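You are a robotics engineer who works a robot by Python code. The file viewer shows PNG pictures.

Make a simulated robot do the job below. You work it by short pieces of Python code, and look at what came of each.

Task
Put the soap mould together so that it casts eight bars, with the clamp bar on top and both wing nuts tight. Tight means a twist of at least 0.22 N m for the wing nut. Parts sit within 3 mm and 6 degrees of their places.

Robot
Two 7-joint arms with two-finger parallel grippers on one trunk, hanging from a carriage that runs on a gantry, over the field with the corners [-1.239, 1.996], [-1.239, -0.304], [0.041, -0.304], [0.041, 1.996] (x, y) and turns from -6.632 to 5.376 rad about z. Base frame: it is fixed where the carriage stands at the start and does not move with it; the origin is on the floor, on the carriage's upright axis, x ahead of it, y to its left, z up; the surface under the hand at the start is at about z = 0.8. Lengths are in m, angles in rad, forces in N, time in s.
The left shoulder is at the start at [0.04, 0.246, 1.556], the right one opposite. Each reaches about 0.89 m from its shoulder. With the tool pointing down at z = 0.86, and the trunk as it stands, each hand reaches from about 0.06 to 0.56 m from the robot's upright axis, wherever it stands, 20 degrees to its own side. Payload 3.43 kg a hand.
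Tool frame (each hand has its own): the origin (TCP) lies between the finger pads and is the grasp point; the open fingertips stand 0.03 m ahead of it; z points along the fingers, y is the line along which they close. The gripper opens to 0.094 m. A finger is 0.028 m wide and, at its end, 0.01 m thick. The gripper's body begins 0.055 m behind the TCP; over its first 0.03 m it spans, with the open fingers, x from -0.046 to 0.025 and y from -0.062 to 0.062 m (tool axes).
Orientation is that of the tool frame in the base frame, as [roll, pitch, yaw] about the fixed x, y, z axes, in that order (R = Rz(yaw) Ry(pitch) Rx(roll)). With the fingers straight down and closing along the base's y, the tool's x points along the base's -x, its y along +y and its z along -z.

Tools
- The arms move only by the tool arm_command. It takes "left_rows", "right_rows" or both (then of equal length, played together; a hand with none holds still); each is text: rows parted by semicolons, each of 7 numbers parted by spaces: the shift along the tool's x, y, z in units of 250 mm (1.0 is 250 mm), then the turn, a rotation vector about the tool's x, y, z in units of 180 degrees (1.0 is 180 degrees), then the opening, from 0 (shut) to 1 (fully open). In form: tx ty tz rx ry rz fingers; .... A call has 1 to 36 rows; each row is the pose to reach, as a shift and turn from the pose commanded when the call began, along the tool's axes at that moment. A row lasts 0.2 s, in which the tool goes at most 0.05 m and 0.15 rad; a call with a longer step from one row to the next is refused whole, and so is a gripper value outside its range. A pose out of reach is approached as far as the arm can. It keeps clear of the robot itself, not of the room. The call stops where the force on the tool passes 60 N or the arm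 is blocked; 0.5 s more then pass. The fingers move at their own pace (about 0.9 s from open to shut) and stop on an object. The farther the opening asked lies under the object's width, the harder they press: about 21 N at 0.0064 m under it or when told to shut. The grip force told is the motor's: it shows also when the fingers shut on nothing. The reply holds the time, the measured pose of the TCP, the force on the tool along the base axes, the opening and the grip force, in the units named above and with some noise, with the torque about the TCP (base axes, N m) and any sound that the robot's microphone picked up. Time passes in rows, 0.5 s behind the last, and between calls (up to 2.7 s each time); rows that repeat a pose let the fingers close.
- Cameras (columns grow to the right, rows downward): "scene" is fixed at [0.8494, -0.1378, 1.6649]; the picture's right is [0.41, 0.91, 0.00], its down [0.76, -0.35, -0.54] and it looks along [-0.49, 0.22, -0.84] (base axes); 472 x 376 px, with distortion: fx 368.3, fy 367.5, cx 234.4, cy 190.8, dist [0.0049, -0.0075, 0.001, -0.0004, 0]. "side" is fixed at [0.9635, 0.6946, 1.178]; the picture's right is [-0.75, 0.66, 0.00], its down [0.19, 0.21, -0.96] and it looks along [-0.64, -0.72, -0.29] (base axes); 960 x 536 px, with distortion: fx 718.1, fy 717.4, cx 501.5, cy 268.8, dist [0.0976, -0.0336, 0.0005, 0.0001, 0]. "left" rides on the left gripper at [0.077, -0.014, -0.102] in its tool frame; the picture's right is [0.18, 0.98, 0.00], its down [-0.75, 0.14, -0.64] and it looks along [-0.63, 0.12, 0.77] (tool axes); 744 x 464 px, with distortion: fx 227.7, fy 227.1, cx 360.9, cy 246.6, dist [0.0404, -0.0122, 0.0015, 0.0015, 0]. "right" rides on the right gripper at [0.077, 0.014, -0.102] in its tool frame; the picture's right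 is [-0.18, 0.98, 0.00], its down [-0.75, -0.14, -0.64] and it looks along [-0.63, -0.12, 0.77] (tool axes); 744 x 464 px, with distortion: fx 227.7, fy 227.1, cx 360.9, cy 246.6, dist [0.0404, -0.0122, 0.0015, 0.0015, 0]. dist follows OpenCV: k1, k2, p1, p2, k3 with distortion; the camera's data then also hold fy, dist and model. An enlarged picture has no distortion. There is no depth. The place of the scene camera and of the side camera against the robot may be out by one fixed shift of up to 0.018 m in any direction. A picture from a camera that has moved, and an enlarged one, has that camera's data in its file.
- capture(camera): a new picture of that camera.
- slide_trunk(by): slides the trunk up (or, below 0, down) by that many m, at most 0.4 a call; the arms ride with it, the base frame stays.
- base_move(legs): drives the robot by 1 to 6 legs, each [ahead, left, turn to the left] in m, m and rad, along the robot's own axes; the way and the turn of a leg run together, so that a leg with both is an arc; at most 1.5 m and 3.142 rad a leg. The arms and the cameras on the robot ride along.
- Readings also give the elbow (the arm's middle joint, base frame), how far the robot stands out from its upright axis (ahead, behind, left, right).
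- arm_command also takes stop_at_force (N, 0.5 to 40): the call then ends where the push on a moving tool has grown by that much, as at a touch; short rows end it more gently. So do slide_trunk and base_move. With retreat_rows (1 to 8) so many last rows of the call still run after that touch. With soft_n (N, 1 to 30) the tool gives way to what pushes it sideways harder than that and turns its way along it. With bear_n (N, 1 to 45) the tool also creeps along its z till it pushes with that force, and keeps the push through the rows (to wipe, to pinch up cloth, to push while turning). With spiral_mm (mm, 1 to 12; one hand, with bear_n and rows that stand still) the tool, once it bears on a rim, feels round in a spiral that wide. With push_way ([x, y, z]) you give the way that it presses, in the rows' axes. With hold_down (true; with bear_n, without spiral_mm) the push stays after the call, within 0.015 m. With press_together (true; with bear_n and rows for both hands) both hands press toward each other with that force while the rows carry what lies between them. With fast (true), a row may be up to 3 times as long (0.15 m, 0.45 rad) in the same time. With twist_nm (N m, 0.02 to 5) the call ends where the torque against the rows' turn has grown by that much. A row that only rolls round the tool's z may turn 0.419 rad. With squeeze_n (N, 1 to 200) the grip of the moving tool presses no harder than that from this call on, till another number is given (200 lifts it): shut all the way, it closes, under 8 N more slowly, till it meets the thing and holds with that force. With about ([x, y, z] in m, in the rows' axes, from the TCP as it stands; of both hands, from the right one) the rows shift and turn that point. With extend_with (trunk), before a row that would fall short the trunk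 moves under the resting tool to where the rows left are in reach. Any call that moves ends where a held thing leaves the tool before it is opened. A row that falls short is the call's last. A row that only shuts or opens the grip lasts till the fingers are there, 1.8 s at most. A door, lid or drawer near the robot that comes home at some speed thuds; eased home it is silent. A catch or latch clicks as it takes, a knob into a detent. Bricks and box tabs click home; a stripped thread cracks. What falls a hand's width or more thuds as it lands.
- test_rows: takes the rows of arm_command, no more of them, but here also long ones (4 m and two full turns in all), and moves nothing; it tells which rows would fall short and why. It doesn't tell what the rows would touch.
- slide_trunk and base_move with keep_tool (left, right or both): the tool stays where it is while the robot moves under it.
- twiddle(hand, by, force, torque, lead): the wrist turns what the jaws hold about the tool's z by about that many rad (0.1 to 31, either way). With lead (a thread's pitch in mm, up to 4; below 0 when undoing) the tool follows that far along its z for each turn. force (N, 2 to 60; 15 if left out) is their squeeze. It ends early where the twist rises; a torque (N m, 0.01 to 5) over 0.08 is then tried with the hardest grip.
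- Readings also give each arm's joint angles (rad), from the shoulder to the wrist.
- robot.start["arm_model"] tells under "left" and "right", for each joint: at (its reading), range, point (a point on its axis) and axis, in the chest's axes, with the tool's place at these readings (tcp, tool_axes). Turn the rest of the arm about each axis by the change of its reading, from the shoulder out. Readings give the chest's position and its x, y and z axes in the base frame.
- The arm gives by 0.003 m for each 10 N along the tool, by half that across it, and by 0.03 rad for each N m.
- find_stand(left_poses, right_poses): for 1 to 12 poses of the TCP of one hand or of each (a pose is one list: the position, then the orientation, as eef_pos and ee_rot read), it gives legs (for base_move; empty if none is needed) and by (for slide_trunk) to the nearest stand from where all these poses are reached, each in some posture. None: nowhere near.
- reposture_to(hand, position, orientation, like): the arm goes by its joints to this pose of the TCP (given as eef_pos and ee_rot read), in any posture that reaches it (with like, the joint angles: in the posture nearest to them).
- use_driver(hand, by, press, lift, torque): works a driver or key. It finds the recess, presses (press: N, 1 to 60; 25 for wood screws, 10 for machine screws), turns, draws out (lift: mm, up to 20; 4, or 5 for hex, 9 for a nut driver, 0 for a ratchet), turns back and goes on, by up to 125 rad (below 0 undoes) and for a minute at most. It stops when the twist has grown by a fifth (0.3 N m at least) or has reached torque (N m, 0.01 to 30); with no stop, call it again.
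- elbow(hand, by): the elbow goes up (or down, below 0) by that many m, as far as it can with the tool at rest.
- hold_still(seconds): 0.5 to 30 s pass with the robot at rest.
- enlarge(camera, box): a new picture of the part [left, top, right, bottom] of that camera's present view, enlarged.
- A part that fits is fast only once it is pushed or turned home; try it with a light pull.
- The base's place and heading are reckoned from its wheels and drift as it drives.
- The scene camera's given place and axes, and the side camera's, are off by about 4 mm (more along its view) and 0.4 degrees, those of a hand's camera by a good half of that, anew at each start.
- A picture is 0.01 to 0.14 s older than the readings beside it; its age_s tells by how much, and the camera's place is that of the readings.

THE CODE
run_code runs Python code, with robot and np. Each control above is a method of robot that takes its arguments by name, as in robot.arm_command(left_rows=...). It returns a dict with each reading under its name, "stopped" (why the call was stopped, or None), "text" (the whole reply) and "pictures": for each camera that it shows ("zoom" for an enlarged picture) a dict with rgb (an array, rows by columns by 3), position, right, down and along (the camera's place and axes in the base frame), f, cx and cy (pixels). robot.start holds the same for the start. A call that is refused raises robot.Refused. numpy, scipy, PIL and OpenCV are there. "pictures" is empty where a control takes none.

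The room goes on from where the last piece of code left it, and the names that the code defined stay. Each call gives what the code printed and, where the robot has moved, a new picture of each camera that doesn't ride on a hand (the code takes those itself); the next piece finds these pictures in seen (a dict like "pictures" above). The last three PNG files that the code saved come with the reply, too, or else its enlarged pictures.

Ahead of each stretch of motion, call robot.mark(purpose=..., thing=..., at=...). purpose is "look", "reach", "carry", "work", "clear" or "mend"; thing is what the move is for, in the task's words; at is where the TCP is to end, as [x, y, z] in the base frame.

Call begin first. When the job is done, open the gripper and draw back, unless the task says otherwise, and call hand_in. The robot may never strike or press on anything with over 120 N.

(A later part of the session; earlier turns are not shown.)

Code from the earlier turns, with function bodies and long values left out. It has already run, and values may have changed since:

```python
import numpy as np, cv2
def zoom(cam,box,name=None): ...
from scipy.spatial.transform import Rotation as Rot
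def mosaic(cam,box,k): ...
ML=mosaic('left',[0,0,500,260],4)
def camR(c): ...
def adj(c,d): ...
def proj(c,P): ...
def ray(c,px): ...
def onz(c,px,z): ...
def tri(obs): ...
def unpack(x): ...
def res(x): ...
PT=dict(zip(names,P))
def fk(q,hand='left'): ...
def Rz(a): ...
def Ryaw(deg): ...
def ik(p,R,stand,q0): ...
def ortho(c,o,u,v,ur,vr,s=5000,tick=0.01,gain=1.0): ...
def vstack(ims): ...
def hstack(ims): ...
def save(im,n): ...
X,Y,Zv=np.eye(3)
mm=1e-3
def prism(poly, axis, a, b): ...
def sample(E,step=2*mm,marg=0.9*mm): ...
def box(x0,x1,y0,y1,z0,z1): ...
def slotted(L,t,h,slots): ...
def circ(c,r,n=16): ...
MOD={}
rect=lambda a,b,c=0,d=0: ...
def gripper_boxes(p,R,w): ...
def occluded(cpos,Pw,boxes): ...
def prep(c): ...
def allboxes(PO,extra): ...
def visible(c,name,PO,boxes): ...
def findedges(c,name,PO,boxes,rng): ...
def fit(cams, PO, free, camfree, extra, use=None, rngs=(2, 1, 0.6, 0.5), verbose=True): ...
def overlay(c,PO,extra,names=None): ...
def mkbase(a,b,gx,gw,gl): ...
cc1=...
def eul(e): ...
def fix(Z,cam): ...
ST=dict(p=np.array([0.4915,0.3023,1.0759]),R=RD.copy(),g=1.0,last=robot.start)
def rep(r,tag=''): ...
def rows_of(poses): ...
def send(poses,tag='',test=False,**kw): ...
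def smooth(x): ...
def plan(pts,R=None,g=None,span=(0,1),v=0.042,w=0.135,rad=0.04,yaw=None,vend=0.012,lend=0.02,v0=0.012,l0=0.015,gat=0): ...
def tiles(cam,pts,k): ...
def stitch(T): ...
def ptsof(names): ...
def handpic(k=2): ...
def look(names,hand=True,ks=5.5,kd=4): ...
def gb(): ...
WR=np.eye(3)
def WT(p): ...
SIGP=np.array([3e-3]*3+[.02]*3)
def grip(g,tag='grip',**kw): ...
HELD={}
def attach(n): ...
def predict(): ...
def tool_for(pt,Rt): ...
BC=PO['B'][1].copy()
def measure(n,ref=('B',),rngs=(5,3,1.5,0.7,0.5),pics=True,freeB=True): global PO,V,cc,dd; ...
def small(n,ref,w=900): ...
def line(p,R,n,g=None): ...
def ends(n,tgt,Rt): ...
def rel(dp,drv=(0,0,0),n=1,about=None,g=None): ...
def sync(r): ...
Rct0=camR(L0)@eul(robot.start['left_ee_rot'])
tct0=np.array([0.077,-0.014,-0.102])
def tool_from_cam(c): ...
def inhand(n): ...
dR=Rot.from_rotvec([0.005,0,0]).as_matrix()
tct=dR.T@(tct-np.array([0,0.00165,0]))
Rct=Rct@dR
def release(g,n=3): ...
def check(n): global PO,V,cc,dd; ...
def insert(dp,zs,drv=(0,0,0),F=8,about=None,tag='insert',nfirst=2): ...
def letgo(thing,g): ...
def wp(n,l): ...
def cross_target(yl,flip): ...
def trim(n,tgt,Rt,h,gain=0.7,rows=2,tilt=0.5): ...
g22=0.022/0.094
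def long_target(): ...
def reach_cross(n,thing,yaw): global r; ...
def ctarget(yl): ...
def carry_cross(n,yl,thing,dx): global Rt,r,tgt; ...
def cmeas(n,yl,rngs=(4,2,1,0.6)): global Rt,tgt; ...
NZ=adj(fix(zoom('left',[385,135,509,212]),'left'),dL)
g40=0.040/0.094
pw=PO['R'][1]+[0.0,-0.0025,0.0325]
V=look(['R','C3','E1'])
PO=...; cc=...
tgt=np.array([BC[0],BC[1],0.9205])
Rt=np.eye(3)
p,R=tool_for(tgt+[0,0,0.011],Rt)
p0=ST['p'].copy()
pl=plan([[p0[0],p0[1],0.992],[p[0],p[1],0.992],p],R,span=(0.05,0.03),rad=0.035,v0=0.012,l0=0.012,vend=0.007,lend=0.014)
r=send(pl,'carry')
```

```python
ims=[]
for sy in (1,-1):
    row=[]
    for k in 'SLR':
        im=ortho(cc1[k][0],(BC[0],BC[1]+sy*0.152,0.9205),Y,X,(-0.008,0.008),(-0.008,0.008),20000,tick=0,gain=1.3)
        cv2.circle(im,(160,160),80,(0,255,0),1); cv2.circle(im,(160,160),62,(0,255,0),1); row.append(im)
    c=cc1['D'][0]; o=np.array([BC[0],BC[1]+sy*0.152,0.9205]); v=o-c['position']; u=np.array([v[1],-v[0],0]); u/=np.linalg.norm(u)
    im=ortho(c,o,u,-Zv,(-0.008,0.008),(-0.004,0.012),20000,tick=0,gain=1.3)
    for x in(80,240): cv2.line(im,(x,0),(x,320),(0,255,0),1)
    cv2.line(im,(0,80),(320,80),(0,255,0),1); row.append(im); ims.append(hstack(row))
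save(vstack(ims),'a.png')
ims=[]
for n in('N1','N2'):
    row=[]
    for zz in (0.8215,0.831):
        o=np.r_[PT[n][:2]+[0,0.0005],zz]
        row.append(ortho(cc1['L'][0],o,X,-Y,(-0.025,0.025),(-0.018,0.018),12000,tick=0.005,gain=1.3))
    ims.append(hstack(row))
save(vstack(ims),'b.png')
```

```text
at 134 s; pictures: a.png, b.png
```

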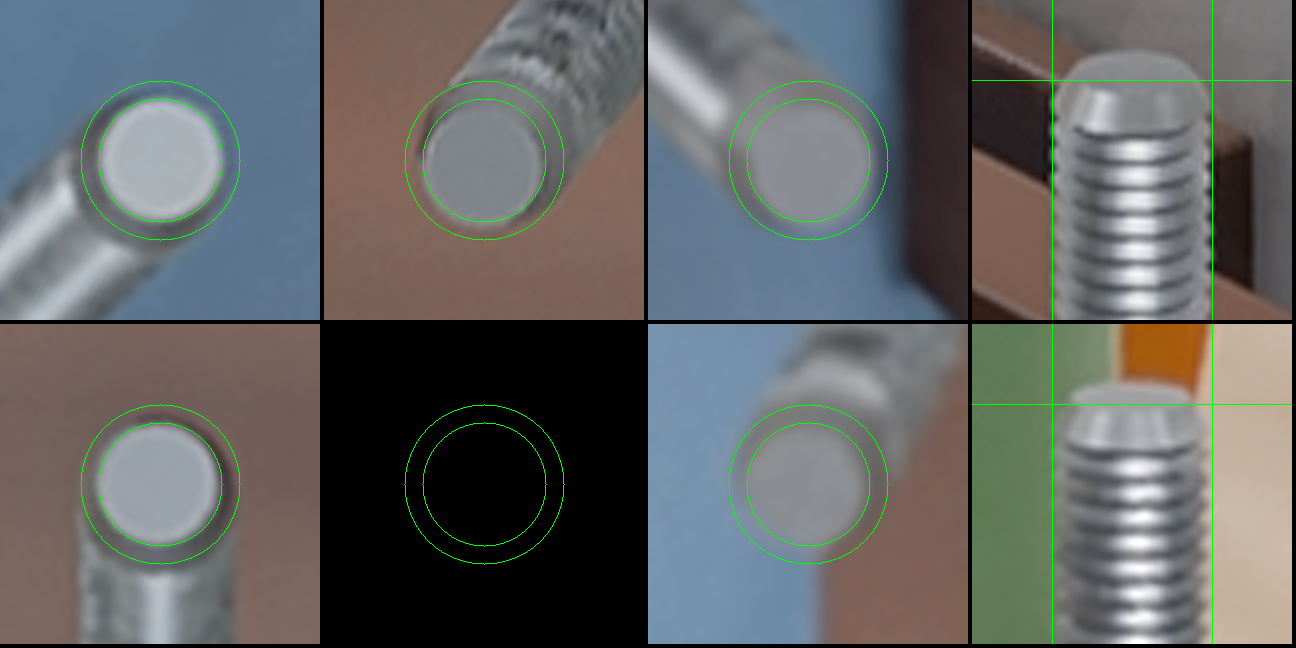

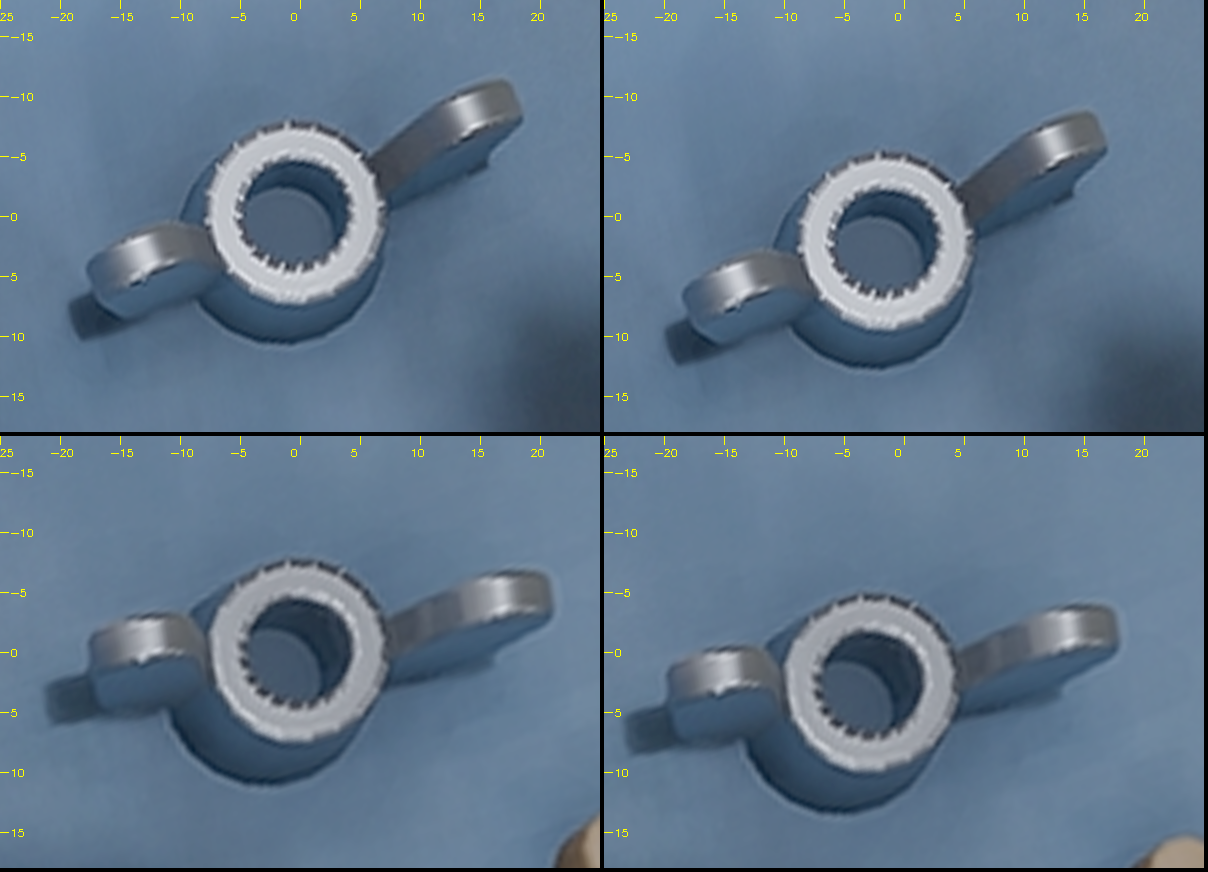

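```python
r=trim('R',tgt,Rt,2.2,gain=0.7,tilt=0.5,rows=3)
measure('R',ref=('B',),pics=False,rngs=(4,2,1,0.6)); ends('R',tgt,Rt); small('R',[])
```

```text
trim [ -0.54  -1.09 -10.55] [0.16 0.23 0.  ]
trim t 135.4 stop None | pos [570.3   6.1 953.3] err [-0.9  2.6 -1.6] rot err [-0.29 -0.14  0.07] F [0.3, -0.1, -0.7] T [0.03, -0.02, 0.01] w 0.0232 21.5 q [ 1.02  0.9  -1.57  1.51 -1.1  -0.3   1.05]
    ["left joints allow a turn about the tool's z of: [4.363, -2.094]"]
R [570.84   7.42 922.17] rpy [-0.32 -0.43  0.01] sd [0.08 0.1  0.06] {'S0': '250/250 0.19', 'D0': '287/290 0.08', 'L0': '74/74 0.12'}
B [571.79   7.23 840.5 ] rpy [-0.  0. -0.] sd [0.04 0.07 0.01] {'S0': '312/328 0.06', 'D0': '289/291 0.07', 'L0': '54/58 0.14'}
cam L [ 0.07  0.65 -0.    1.51  0.28 -0.28]
part minus predicted [-1.19 -0.24 -0.53] [-0.17 -0.19  0.01] camL [ 1.3  2.1  0.1  3.2  5.8 -1.9]
   end errors mm [[-0.92, 0.23, 2.64], [-0.99, 0.22, 0.71]]
at 135 s; pictures: scene, side, a.png
```

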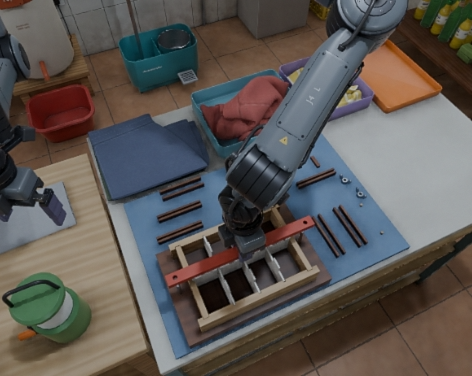

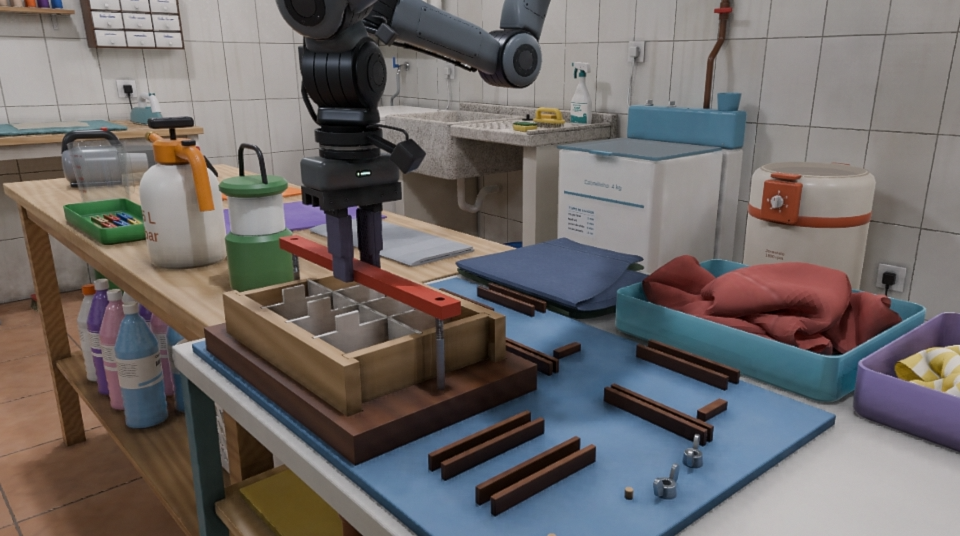

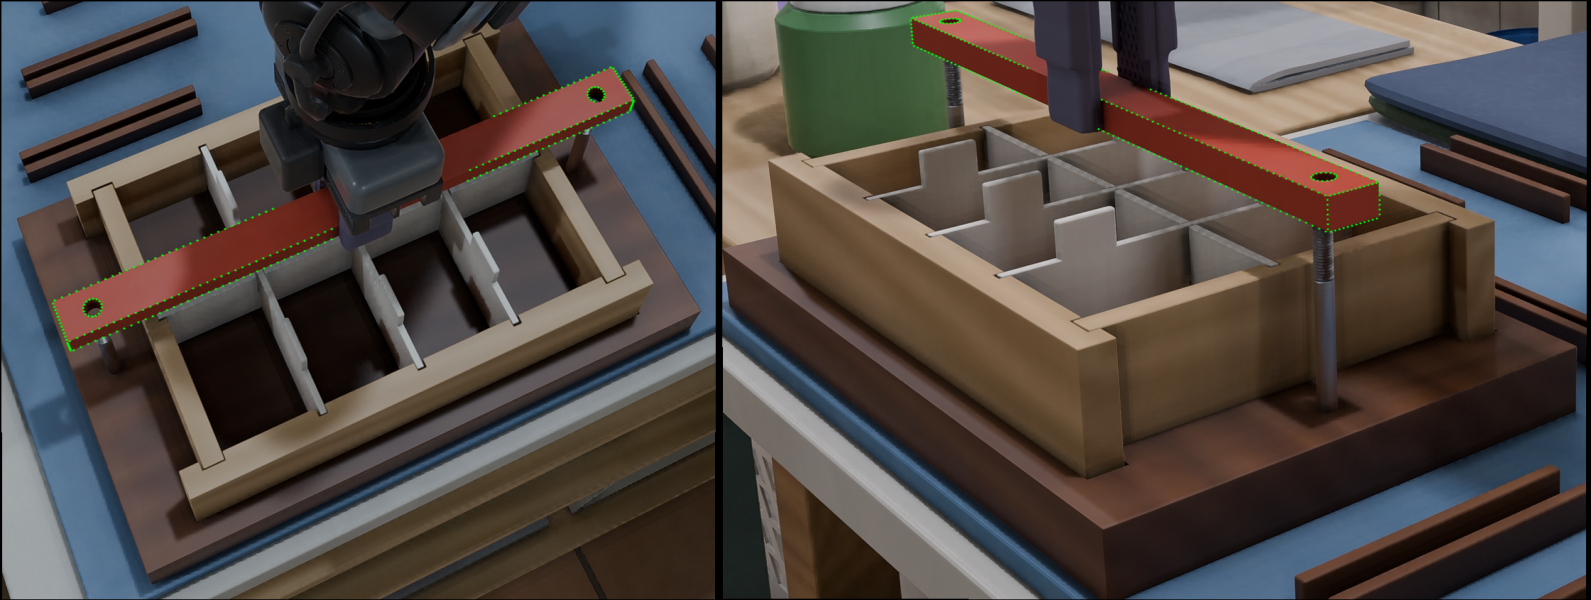

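```python
r=insert((0.55,-0.1,-0.5),(2,4,6.5),F=3,nfirst=1)
measure('R',ref=('B',),pics=False,rngs=(4,2,1,0.6)); ends('R',tgt,Rt); small('R',[])
```

```text
insert t 136.5 stop None | pos [570.9   2.2 946.1] err [-0.8 -1.2 -2.3] rot err [-0.29 -0.14  0.07] F [-0.3, 0.3, -0.2] T [-0.01, 0.0, -0.02] w 0.0232 20.8 q [ 1.01  0.88 -1.57  1.48 -1.09 -0.3   1.03]
    ["left joints allow a turn about the tool's z of: [4.363, -2.094]"]
R [572.39   6.68 915.05] rpy [-0.34 -0.39  0.02] sd [0.08 0.11 0.06] {'S0': '249/249 0.17', 'D0': '290/291 0.10', 'L0': '73/73 0.11'}
B [571.8    7.23 840.5 ] rpy [-0.  0. -0.] sd [0.04 0.07 0.01] {'S0': '312/328 0.07', 'D0': '291/291 0.08', 'L0': '54/54 0.08'}
cam L [ 0.   -0.04  0.04  0.34  0.04  0.1 ]
part minus predicted [ 0.99 -0.64 -0.63] [-0.01  0.04  0.01] camL [ 2.4  2.4  0.1  1.4  6.7 -1.9]
   end errors mm [[0.65, -0.52, -4.46], [0.53, -0.52, -6.45]]
at 137 s; pictures: scene, side, a.png
```

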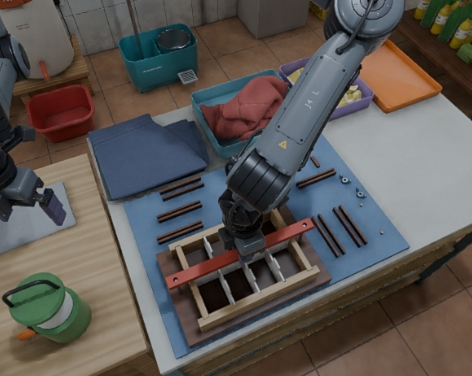

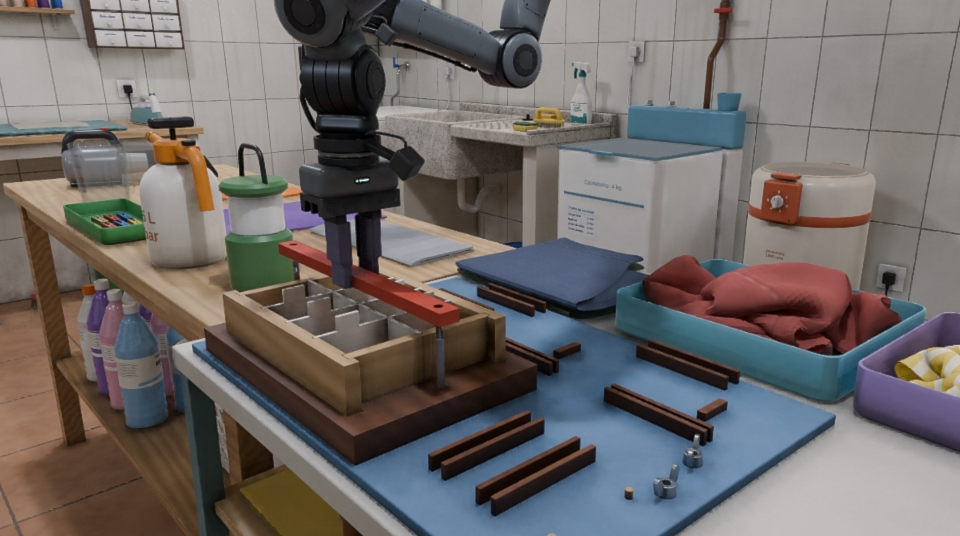

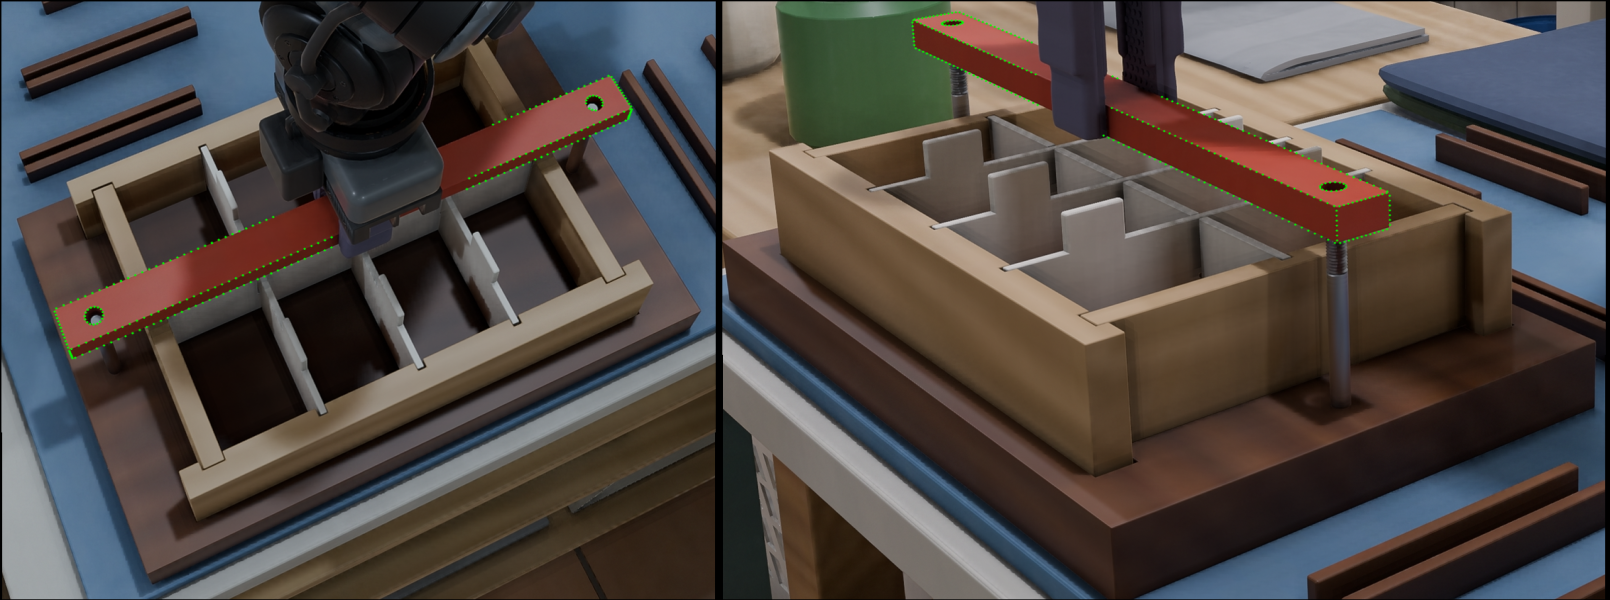

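```python
r=insert((-0.3,0.3,-10),(15,19,22,24,25.5,27),drv=(0.15,0,0),about=PO['R'][1],F=6,nfirst=2)
measure('R',ref=('B',),pics=False,rngs=(4,2,1,0.6)); ends('R',tgt,Rt); small('R',[])
```

```text
insert t 138.7 stop stopped in row 8 (left hand): the force on the tool changed by as much as was asked; the commanded pose now lies on the row's line, as far along as the tool got | pos [571.4   2.3 921.7] err [-0.  -1.4  0.3] rot err [0.02 0.1  0.01] F [0.6, 0.1, 0.7] T [-0.02, 0.01, -0.04] w 0.0232 21.3 q [ 0.98  0.84 -1.58  1.41 -1.05 -0.3   1.  ]
    ["left joints allow a turn about the tool's z of: [4.363, -2.269]", "stopped in row 8 (left hand): the force on the tool changed by as much as was asked; the commanded pose now lies on the row's line, as far along as the tool got"]
R [571.5    6.22 890.68] rpy [ 0.06 -0.16  0.  ] sd [0.07 0.12 0.07] {'S0': '230/230 0.14', 'D0': '244/248 0.09', 'L0': '72/72 0.10'}
B [571.8    7.23 840.5 ] rpy [-0.    0.   -0.01] sd [0.04 0.07 0.01] {'S0': '313/329 0.06', 'D0': '290/291 0.07', 'L0': '36/37 0.03'}
cam L [-0.02 -0.01  0.    0.04 -0.09  0.01]
part minus predicted [-0.58 -0.76  0.02] [ 0.25  0.23 -0.02] camL [ 2.5  1.2 -0.6 -0.4  5.5 -0.7]
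   end errors mm [[-0.28, -0.98, -30.0], [-0.31, -0.98, -29.64]]
at 139 s; pictures: scene, side, a.png
```

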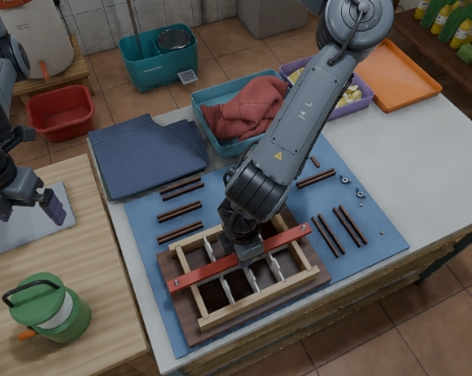

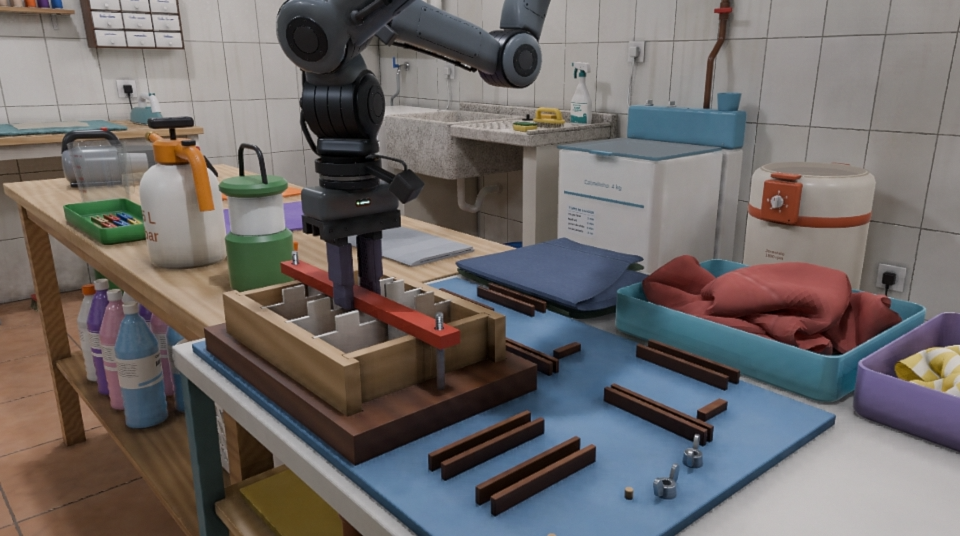

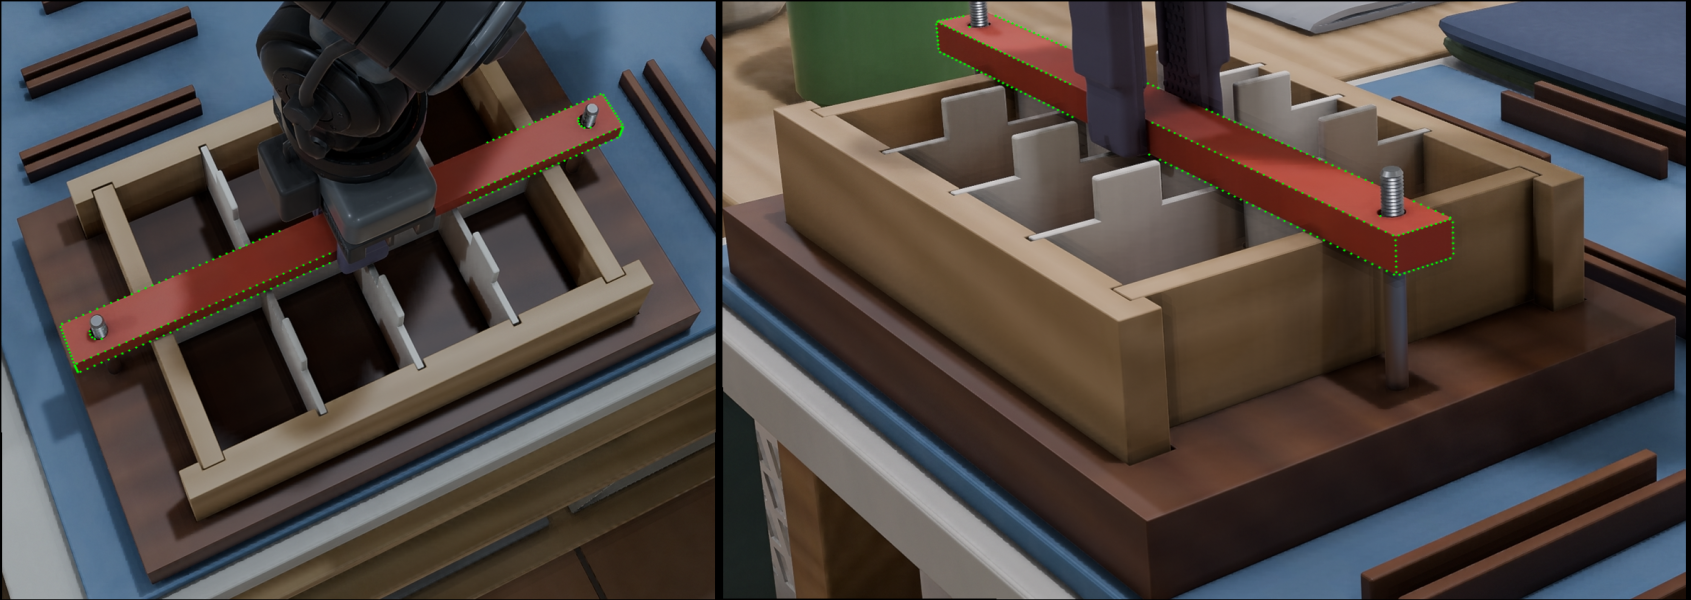

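```python
NP={'N1':np.array([0.4559,0.3760,0.8105]),'N2':np.array([0.5117,0.3880,0.8105])}; NY={'N1':20.5,'N2':9.0}
pts=np.array([NP[n]+[a,b,c] for n in NP for a in(-.02,.02) for b in(-.02,.02) for c in(0,.025)])
ND=stitch(tiles('side',pts,6)); NS=stitch(tiles('scene',pts,6))
ims=[]
for n in NP:
    u=Rz(np.radians(NY[n]))@X; nn=Rz(np.radians(NY[n]))@Y; row=[]
    for c in (ND,NZ,cc1['R'][0]):
        s=np.sign((c['position']-NP[n])@nn)
        row.append(ortho(c,NP[n]+nn*0.002*s,u,-Zv,(-0.025,0.025),(-0.028,0.006),12000,tick=0.005,gain=1.3))
    ims.append(hstack(row))
save(vstack(ims),'a.png')
ims=[]
for n in NP:
    o=NP[n]; v=o-ND['position']; u=np.array([v[1],-v[0],0]); u/=np.linalg.norm(u)
    ims.append(hstack([ortho(ND,o,u,-Zv,(-0.025,0.025),(-0.028,0.006),12000,tick=0.005,gain=1.3)]+[ortho(c,o+[0,0,0.011],X,-Y,(-0.025,0.025),(-0.017,0.017),12000,tick=0.005,gain=1.3) for c in (NS,NZ)]))
save(vstack(ims),'b.png')
```

```text
at 139 s; pictures: a.png, b.png
```

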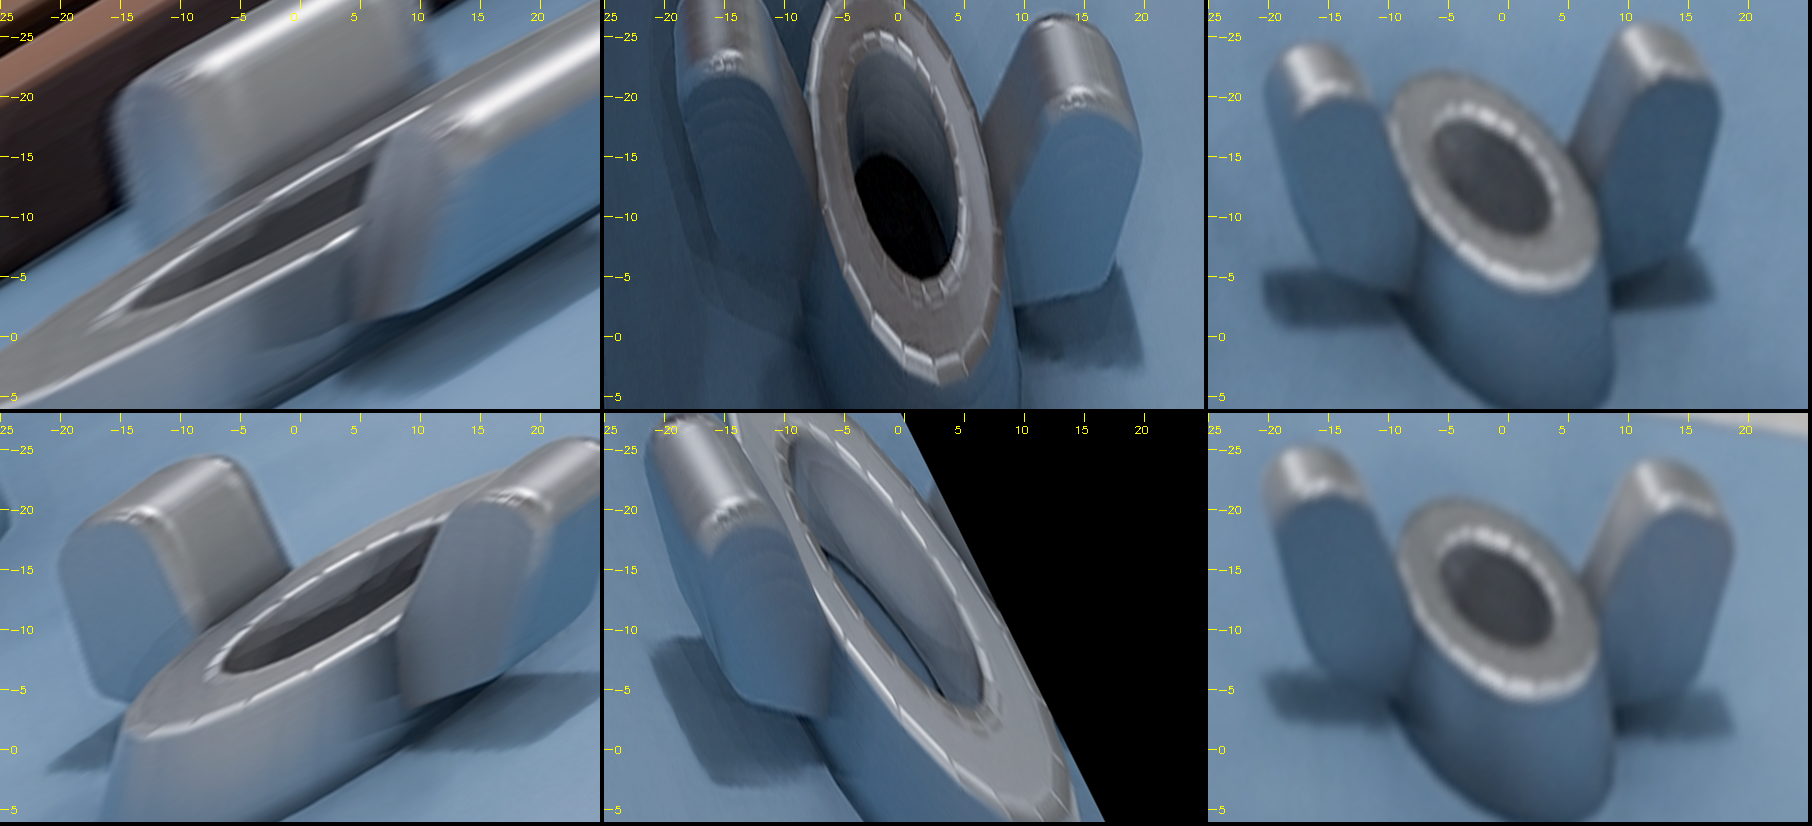

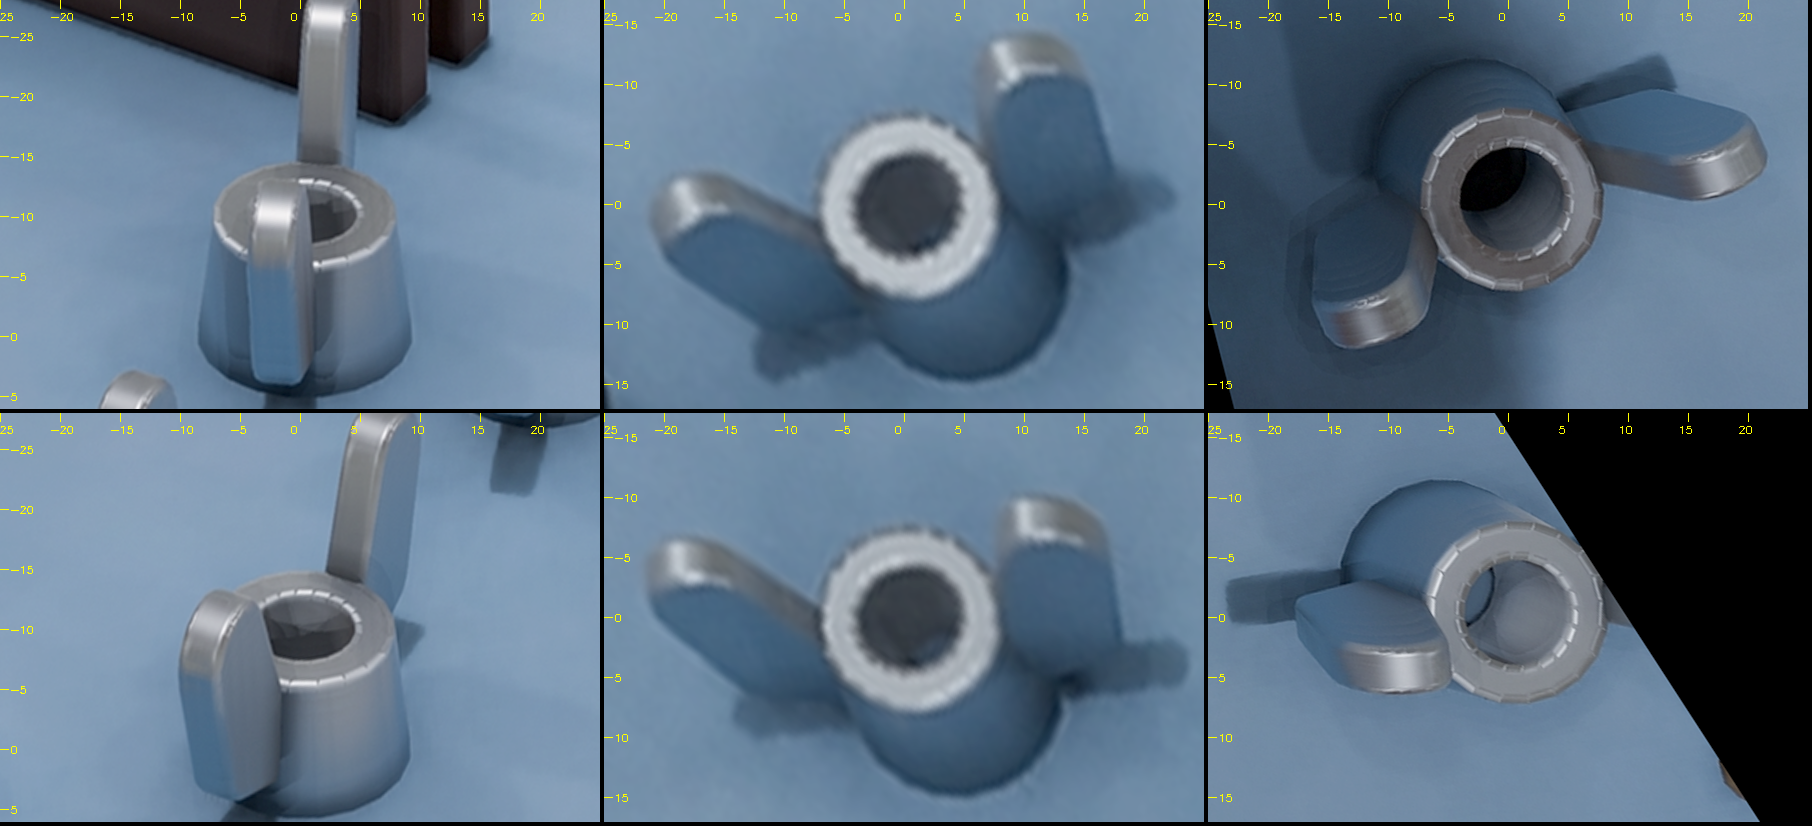

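```python
def toolcam(c,tct_,Rct_): 
    o=dict(c); o['position']=np.array(tct_); o['right'],o['down'],o['along']=Rct_; return o
Rct_b=Rct@dR.T    # without the 5 mrad taken from the seated wall
tct_b=dR@(tct-np.array([0,0,0.012]))+np.array([0,0,0.012])
print(tct,tct_b)
ct=toolcam(ML,tct_b,Rct_b); ims=[]
for s in(-1,1):
    im=ortho(ct,(0,s*0.0477,0),X,Zv,(-0.022,0.022),(-0.005,0.036),18000,tick=0.005,gain=1.8)
    for x in(-0.014,0,0.014): cv2.line(im,(int((x+0.022)*18000),0),(int((x+0.022)*18000),800),(0,255,0),1)
    cv2.line(im,(0,int(0.035*18000)),(800,int(0.035*18000)),(0,255,0),1); ims.append(im)
save(hstack(ims),'a.png')
```

```text
[ 0.0786 -0.017  -0.1031] [ 0.0786 -0.0165 -0.1032]
at 139 s; pictures: a.png
```

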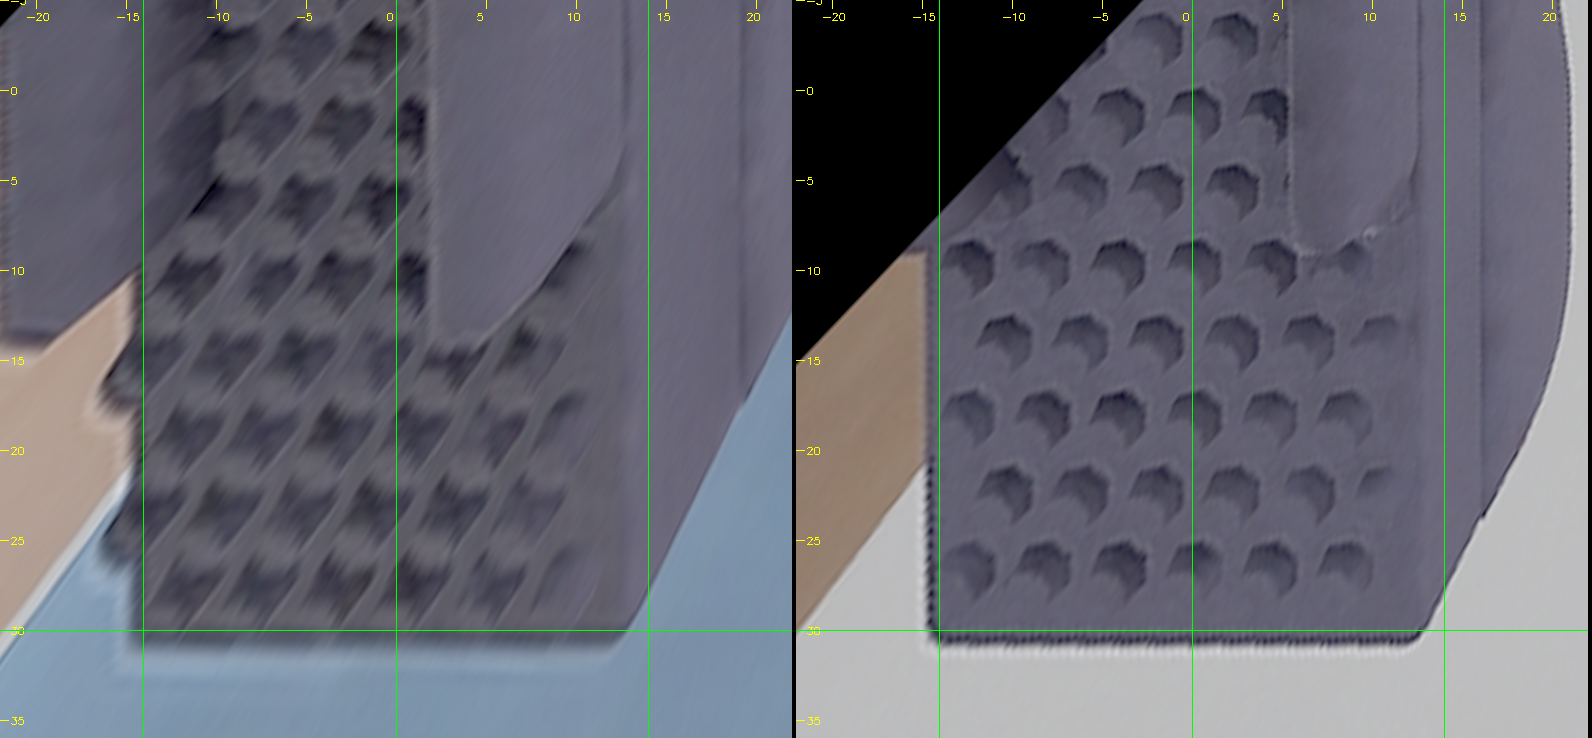

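```python
Rct=Rct_b; tct=np.array([0.0796,-0.0165,-0.1040]); HE_R=Rct@Rct0.T; HE_t=Rct0@(tct-tct0)
# nut model: wings along local x, origin at the bottom centre
wing=np.array([(8.3,3),(16,5),(18.9,15.5),(18.7,17.8),(17.5,19.8),(15.7,20.9),(14,21),(12.4,20.3),(11.2,18.8),(7.4,10.3)])
E=[]
for s in(-1,1): E+=prism(np.c_[wing[:,1],s*wing[:,0]]*mm,1,-2*mm,2*mm)
E=[e for e in E if abs(e[0][1]-e[1][1])<1e-6 and min(abs(e[0][0]),abs(e[1][0]))>7e-3 and max(abs(e[0][0]),abs(e[1][0]))>9e-3]
S=sample(E,step=0.8*mm,marg=0.3*mm); S=np.c_[S,np.ones(len(S))]; rows=[]
for a in np.arange(48)*2*np.pi/48:
    er=np.array([np.cos(a),np.sin(a),0]); et=np.array([-np.sin(a),np.cos(a),0]); ns=er*0.99+Zv*0.14
    rows.append(np.r_[er*7.5*mm+Zv*10.3*mm,et,Zv,ns,1]); rows.append(np.r_[er*4.35*mm+Zv*10.3*mm,et,Zv,Zv,0]); rows.append(np.r_[er*9*mm,et,ns,-Zv,1])
    h_=np.pi/48; n1=Rz(h_)@ns; n2=Rz(-h_)@ns
    for z in np.arange(1,10,0.8): rows.append(np.r_[er*(9-1.5*z/10.3)*mm+Zv*z*mm,Zv*0.99-er*0.14,n1,n2,1])
MOD['N']=dict(S=np.vstack([S,rows]),B=[box(-5,5,-5,5,0.2,10),box(-7,7,-2.5,2.5,0.2,10),box(-2.5,2.5,-7,7,0.2,10),box(9.5,16,-1.9,1.9,5,14),box(-16,-9.5,-1.9,1.9,5,14),box(12,17.5,-1.9,1.9,11,19.5),box(-17.5,-12,-1.9,1.9,11,19.5)],L=0.038,t=0.004,h=0.021)
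_vis=visible
def visible(c,name,PO,boxes):
    m,t,R=PO[name]
    if m!='N': return _vis(c,name,PO,boxes)
    S=MOD[m]['S']; Pw=S[:,:3]@R.T+t; v=c['position']-Pw; v/=np.linalg.norm(v,axis=1)[:,None]
    f1=(S[:,6:9]@R.T*v).sum(1); f2=(S[:,9:12]@R.T*v).sum(1)
    ok=np.where(S[:,12]>0,f1*f2<0,f1>0.05)&(-v@c['along']>0.2)
    u=proj(c,Pw); H,W=c['rgb'].shape[:2]; ok&=(u[:,0]>6)&(u[:,0]<W-7)&(u[:,1]>6)&(u[:,1]<H-7)
    idx=np.where(ok)[0]; idx=idx[c['ok'][u[idx,1].astype(int),u[idx,0].astype(int)]>0]
    return idx[~occluded(c['position'],Pw[idx],boxes)]
PO['N1']=['N',np.array([0.4562,0.3760,0.8105]),Rz(np.radians(20.5))]; PO['N2']=['N',np.array([0.5121,0.3880,0.8105]),Rz(np.radians(9))]
sn=np.array([1e-3,1e-3,0.3e-3,.003,.003,.05])
Pn,ccn,_=fit({'D':[ND],'S':[NS],'L':[cc1['L'][0]],'R':[cc1['R'][0]]},{k:PO[k] for k in('N1','N2')},{'N1':sn,'N2':sn},{},[],rngs=(1,0.7,0.5))
PO.update(Pn); save(cv2.resize(overlay(ccn['D'][0],Pn,[]),None,fx=1.5,fy=1.5),'a.png')
```

```text
N1 [455.86 376.32 810.61] rpy [ 0.06 -0.01 22.86] sd [0.06 0.05 0.07] {'D0': '168/187 0.11', 'S0': '199/214 0.24', 'L0': '181/212 0.25', 'R0': '185/204 0.28'}
N2 [511.85 388.35 810.58] rpy [ 0.04 -0.01  8.01] sd [0.06 0.06 0.06] {'D0': '173/184 0.12', 'S0': '192/208 0.29', 'L0': '196/210 0.25', 'R0': '199/207 0.29'}
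at 139 s; pictures: a.png
```

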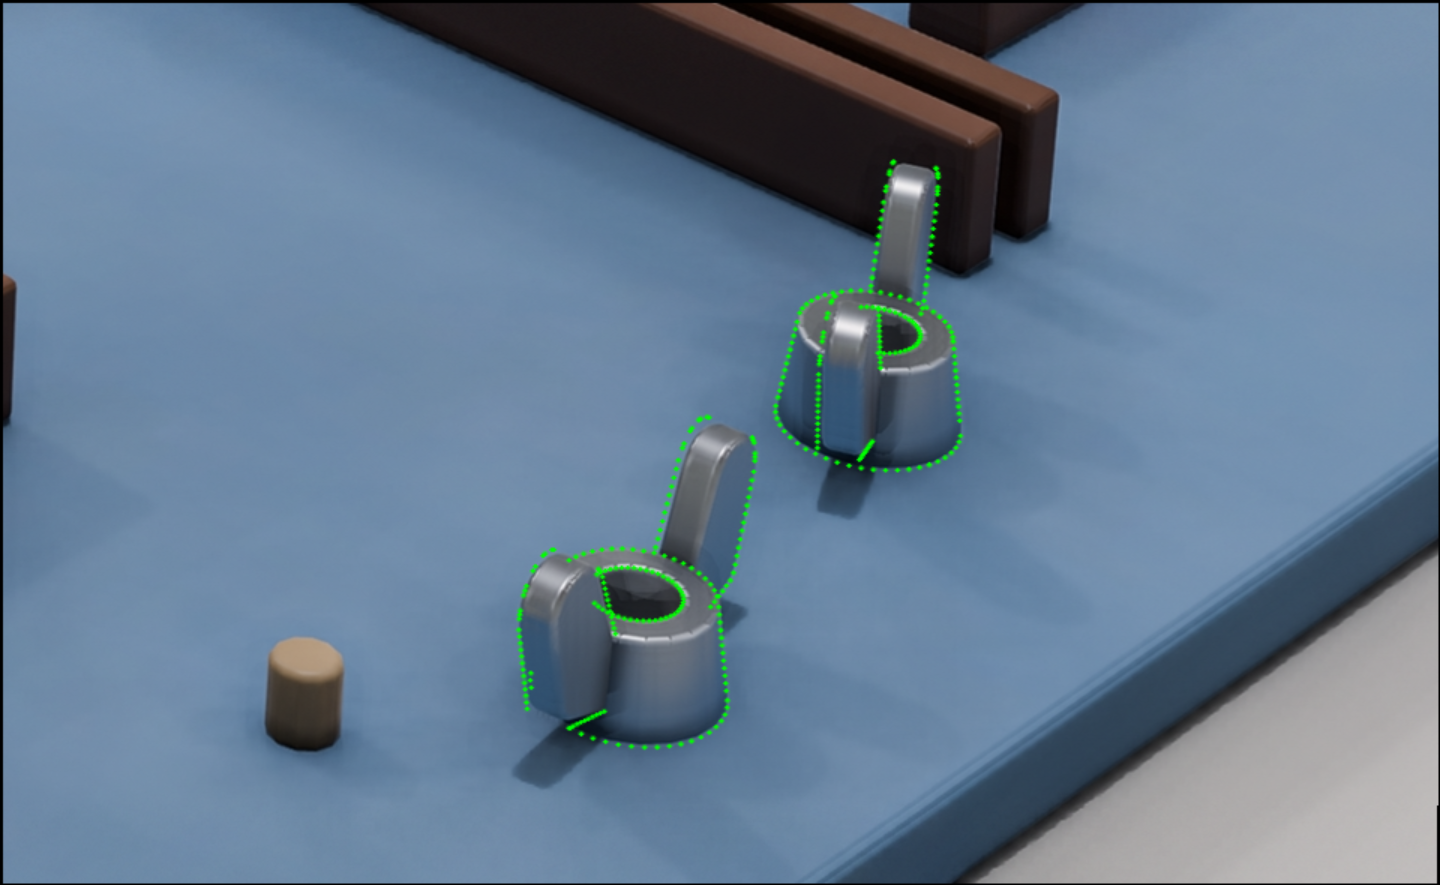

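```python
letgo('clamp bar',0.034/0.094)
ST['p']=ST['p']+np.array([-0.3,0.7,-2.7])*mm
g20=0.020/0.094
def nutyaw(n): R=PO[n][2]; return np.degrees(np.arctan2(R[1,0],R[0,0]))
def toolyaw(): R=ST['R']; return np.degrees(np.arctan2(-R[1,0],-R[0,0]))
pw=PO['N1'][1]+[0,0,0.0435]; p0=ST['p'].copy()
pl=plan([[p0[0],p0[1],0.972],[pw[0]+0.01,pw[1]-0.04,0.955],pw+[0,0,0.04],pw],Ryaw(nutyaw('N1')),g20,span=(0.04,0.04),rad=0.03,yaw=nutyaw('N1')+90,gat=0.05,vend=0.008,lend=0.012)
t=robot.test_rows(left_rows=rows_of(pl))['text']; print(len(pl),t); assert 'every row is in reach' in t
robot.mark(purpose='reach',thing='wing nut',at=pw.tolist())
r=send(pl,'reach N1')
def nutlook(n,extra_pts=None):
    t=PO[n][1]; pts=np.array([t+[a,b,c] for a in(-.02,.02) for b in(-.02,.02) for c in(-0.012,.028)])
    return {'S':[stitch(tiles('scene',pts,6))],'D':[stitch(tiles('side',pts,6))],'L':[handpic(),fix(zoom('left',[311,165,435,242]),'left')]}
def crop(c,p,half,PO_=None,names=None,size=600,gain=1.3):
    u=proj(c,p); s=c['f']/((p-c['position'])@c['along']); k=size/(2*half*s)
    M=np.array([[k,0,size/2-k*u[0]],[0,k,size/2-k*u[1]]])
    im=cv2.warpAffine((255*(c['rgb']/255.)**(1/gain)).astype(np.uint8),M,(size,size),flags=cv2.INTER_CUBIC)
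    if names:
        prep(c); bx=allboxes(PO,gb())
        for n in names:
            m,t,R=PO[n]
            for q in proj(c,MOD[m]['S'][visible(c,n,PO,bx),:3]@R.T+t): q=M@np.r_[q,1]; cv2.circle(im,(int(q[0]*16),int(q[1]*16)),16,(0,255,0),-1,cv2.LINE_AA,4)
    return im
def nutpics(n): save(hstack([crop(cc[k][i],PO[n][1]+[0,0,0.008],0.03,names=[n]) for k,i in(('D',0),('S',0),('L',1))]),'a.png')
V=nutlook('N1')
_,cc,dd=fit(V,PO,{'N1':np.ones(6)*1e-5},{'L':np.array([2e-3]*3+[.003]*3)},gb(),rngs=(3,2,1,0.6))
def nut_in_tool(n):
    p,R=tool_from_cam(cc['L'][0]); t,Rn=PO[n][1:]
    print('   tool by camera',np.round(p*1e3,1),'minus cmd',np.round((p-ST['p'])*1e3,1),np.round(np.degrees(Rot.from_matrix(R@ST['R'].T).as_rotvec()),2),'| nut bottom in tool',np.round(R.T@(t-p)*1e3,2),'axis',np.round(R.T@Rn[:,2],3),'wing',np.round(R.T@Rn[:,0],3)); return R.T@(t-p)
e=nut_in_tool('N1'); nutpics('N1')
```

```text
open t 139.2 stop None | pos [571.3   3.9 922.6] err [-0.1  0.2 -1.4] rot err [0.02 0.1  0.01] F [-0.6, -0.8, -0.4] T [0.03, -0.01, -0.03] w 0.0342 0.1 q [ 0.98  0.84 -1.58  1.41 -1.05 -0.3   1.  ]
    ["left joints allow a turn about the tool's z of: [4.363, -2.269]"]
22 every row is in reach
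reach N1 t 144.1 stop None | pos [456.3 376.1 855.5] err [ 0.4 -0.2  1.4] rot err [-0.15  0.12 -0.02] F [-0.6, 1.2, 0.4] T [0.04, 0.0, 0.05] w 0.0203 0.0 q [ 0.52  1.41 -1.79  1.43 -0.31  0.    2.52]
    ["left joints allow a turn about the tool's z of: [5.585, -0.524]"]
N1 [455.86 376.32 810.61] rpy [ 0.06 -0.01 22.86] sd [0.01 0.01 0.01] {'S0': '27/28 0.56', 'D0': '167/175 0.11', 'L0': '147/183 0.11', 'L1': '157/188 0.06'}
cam L [ 0.21  0.3  -1.41 -0.03  0.59 -2.07]
   tool by camera [456.6 377.6 855.4] minus cmd [0.7 1.3 1.3] [ 0.01  0.28 -0.03] | nut bottom in tool [ 0.93 -1.01 44.77] axis [ 0.005  0.001 -1.   ] wing [-1.     0.001 -0.005]
at 144 s; pictures: scene, side, a.png
```

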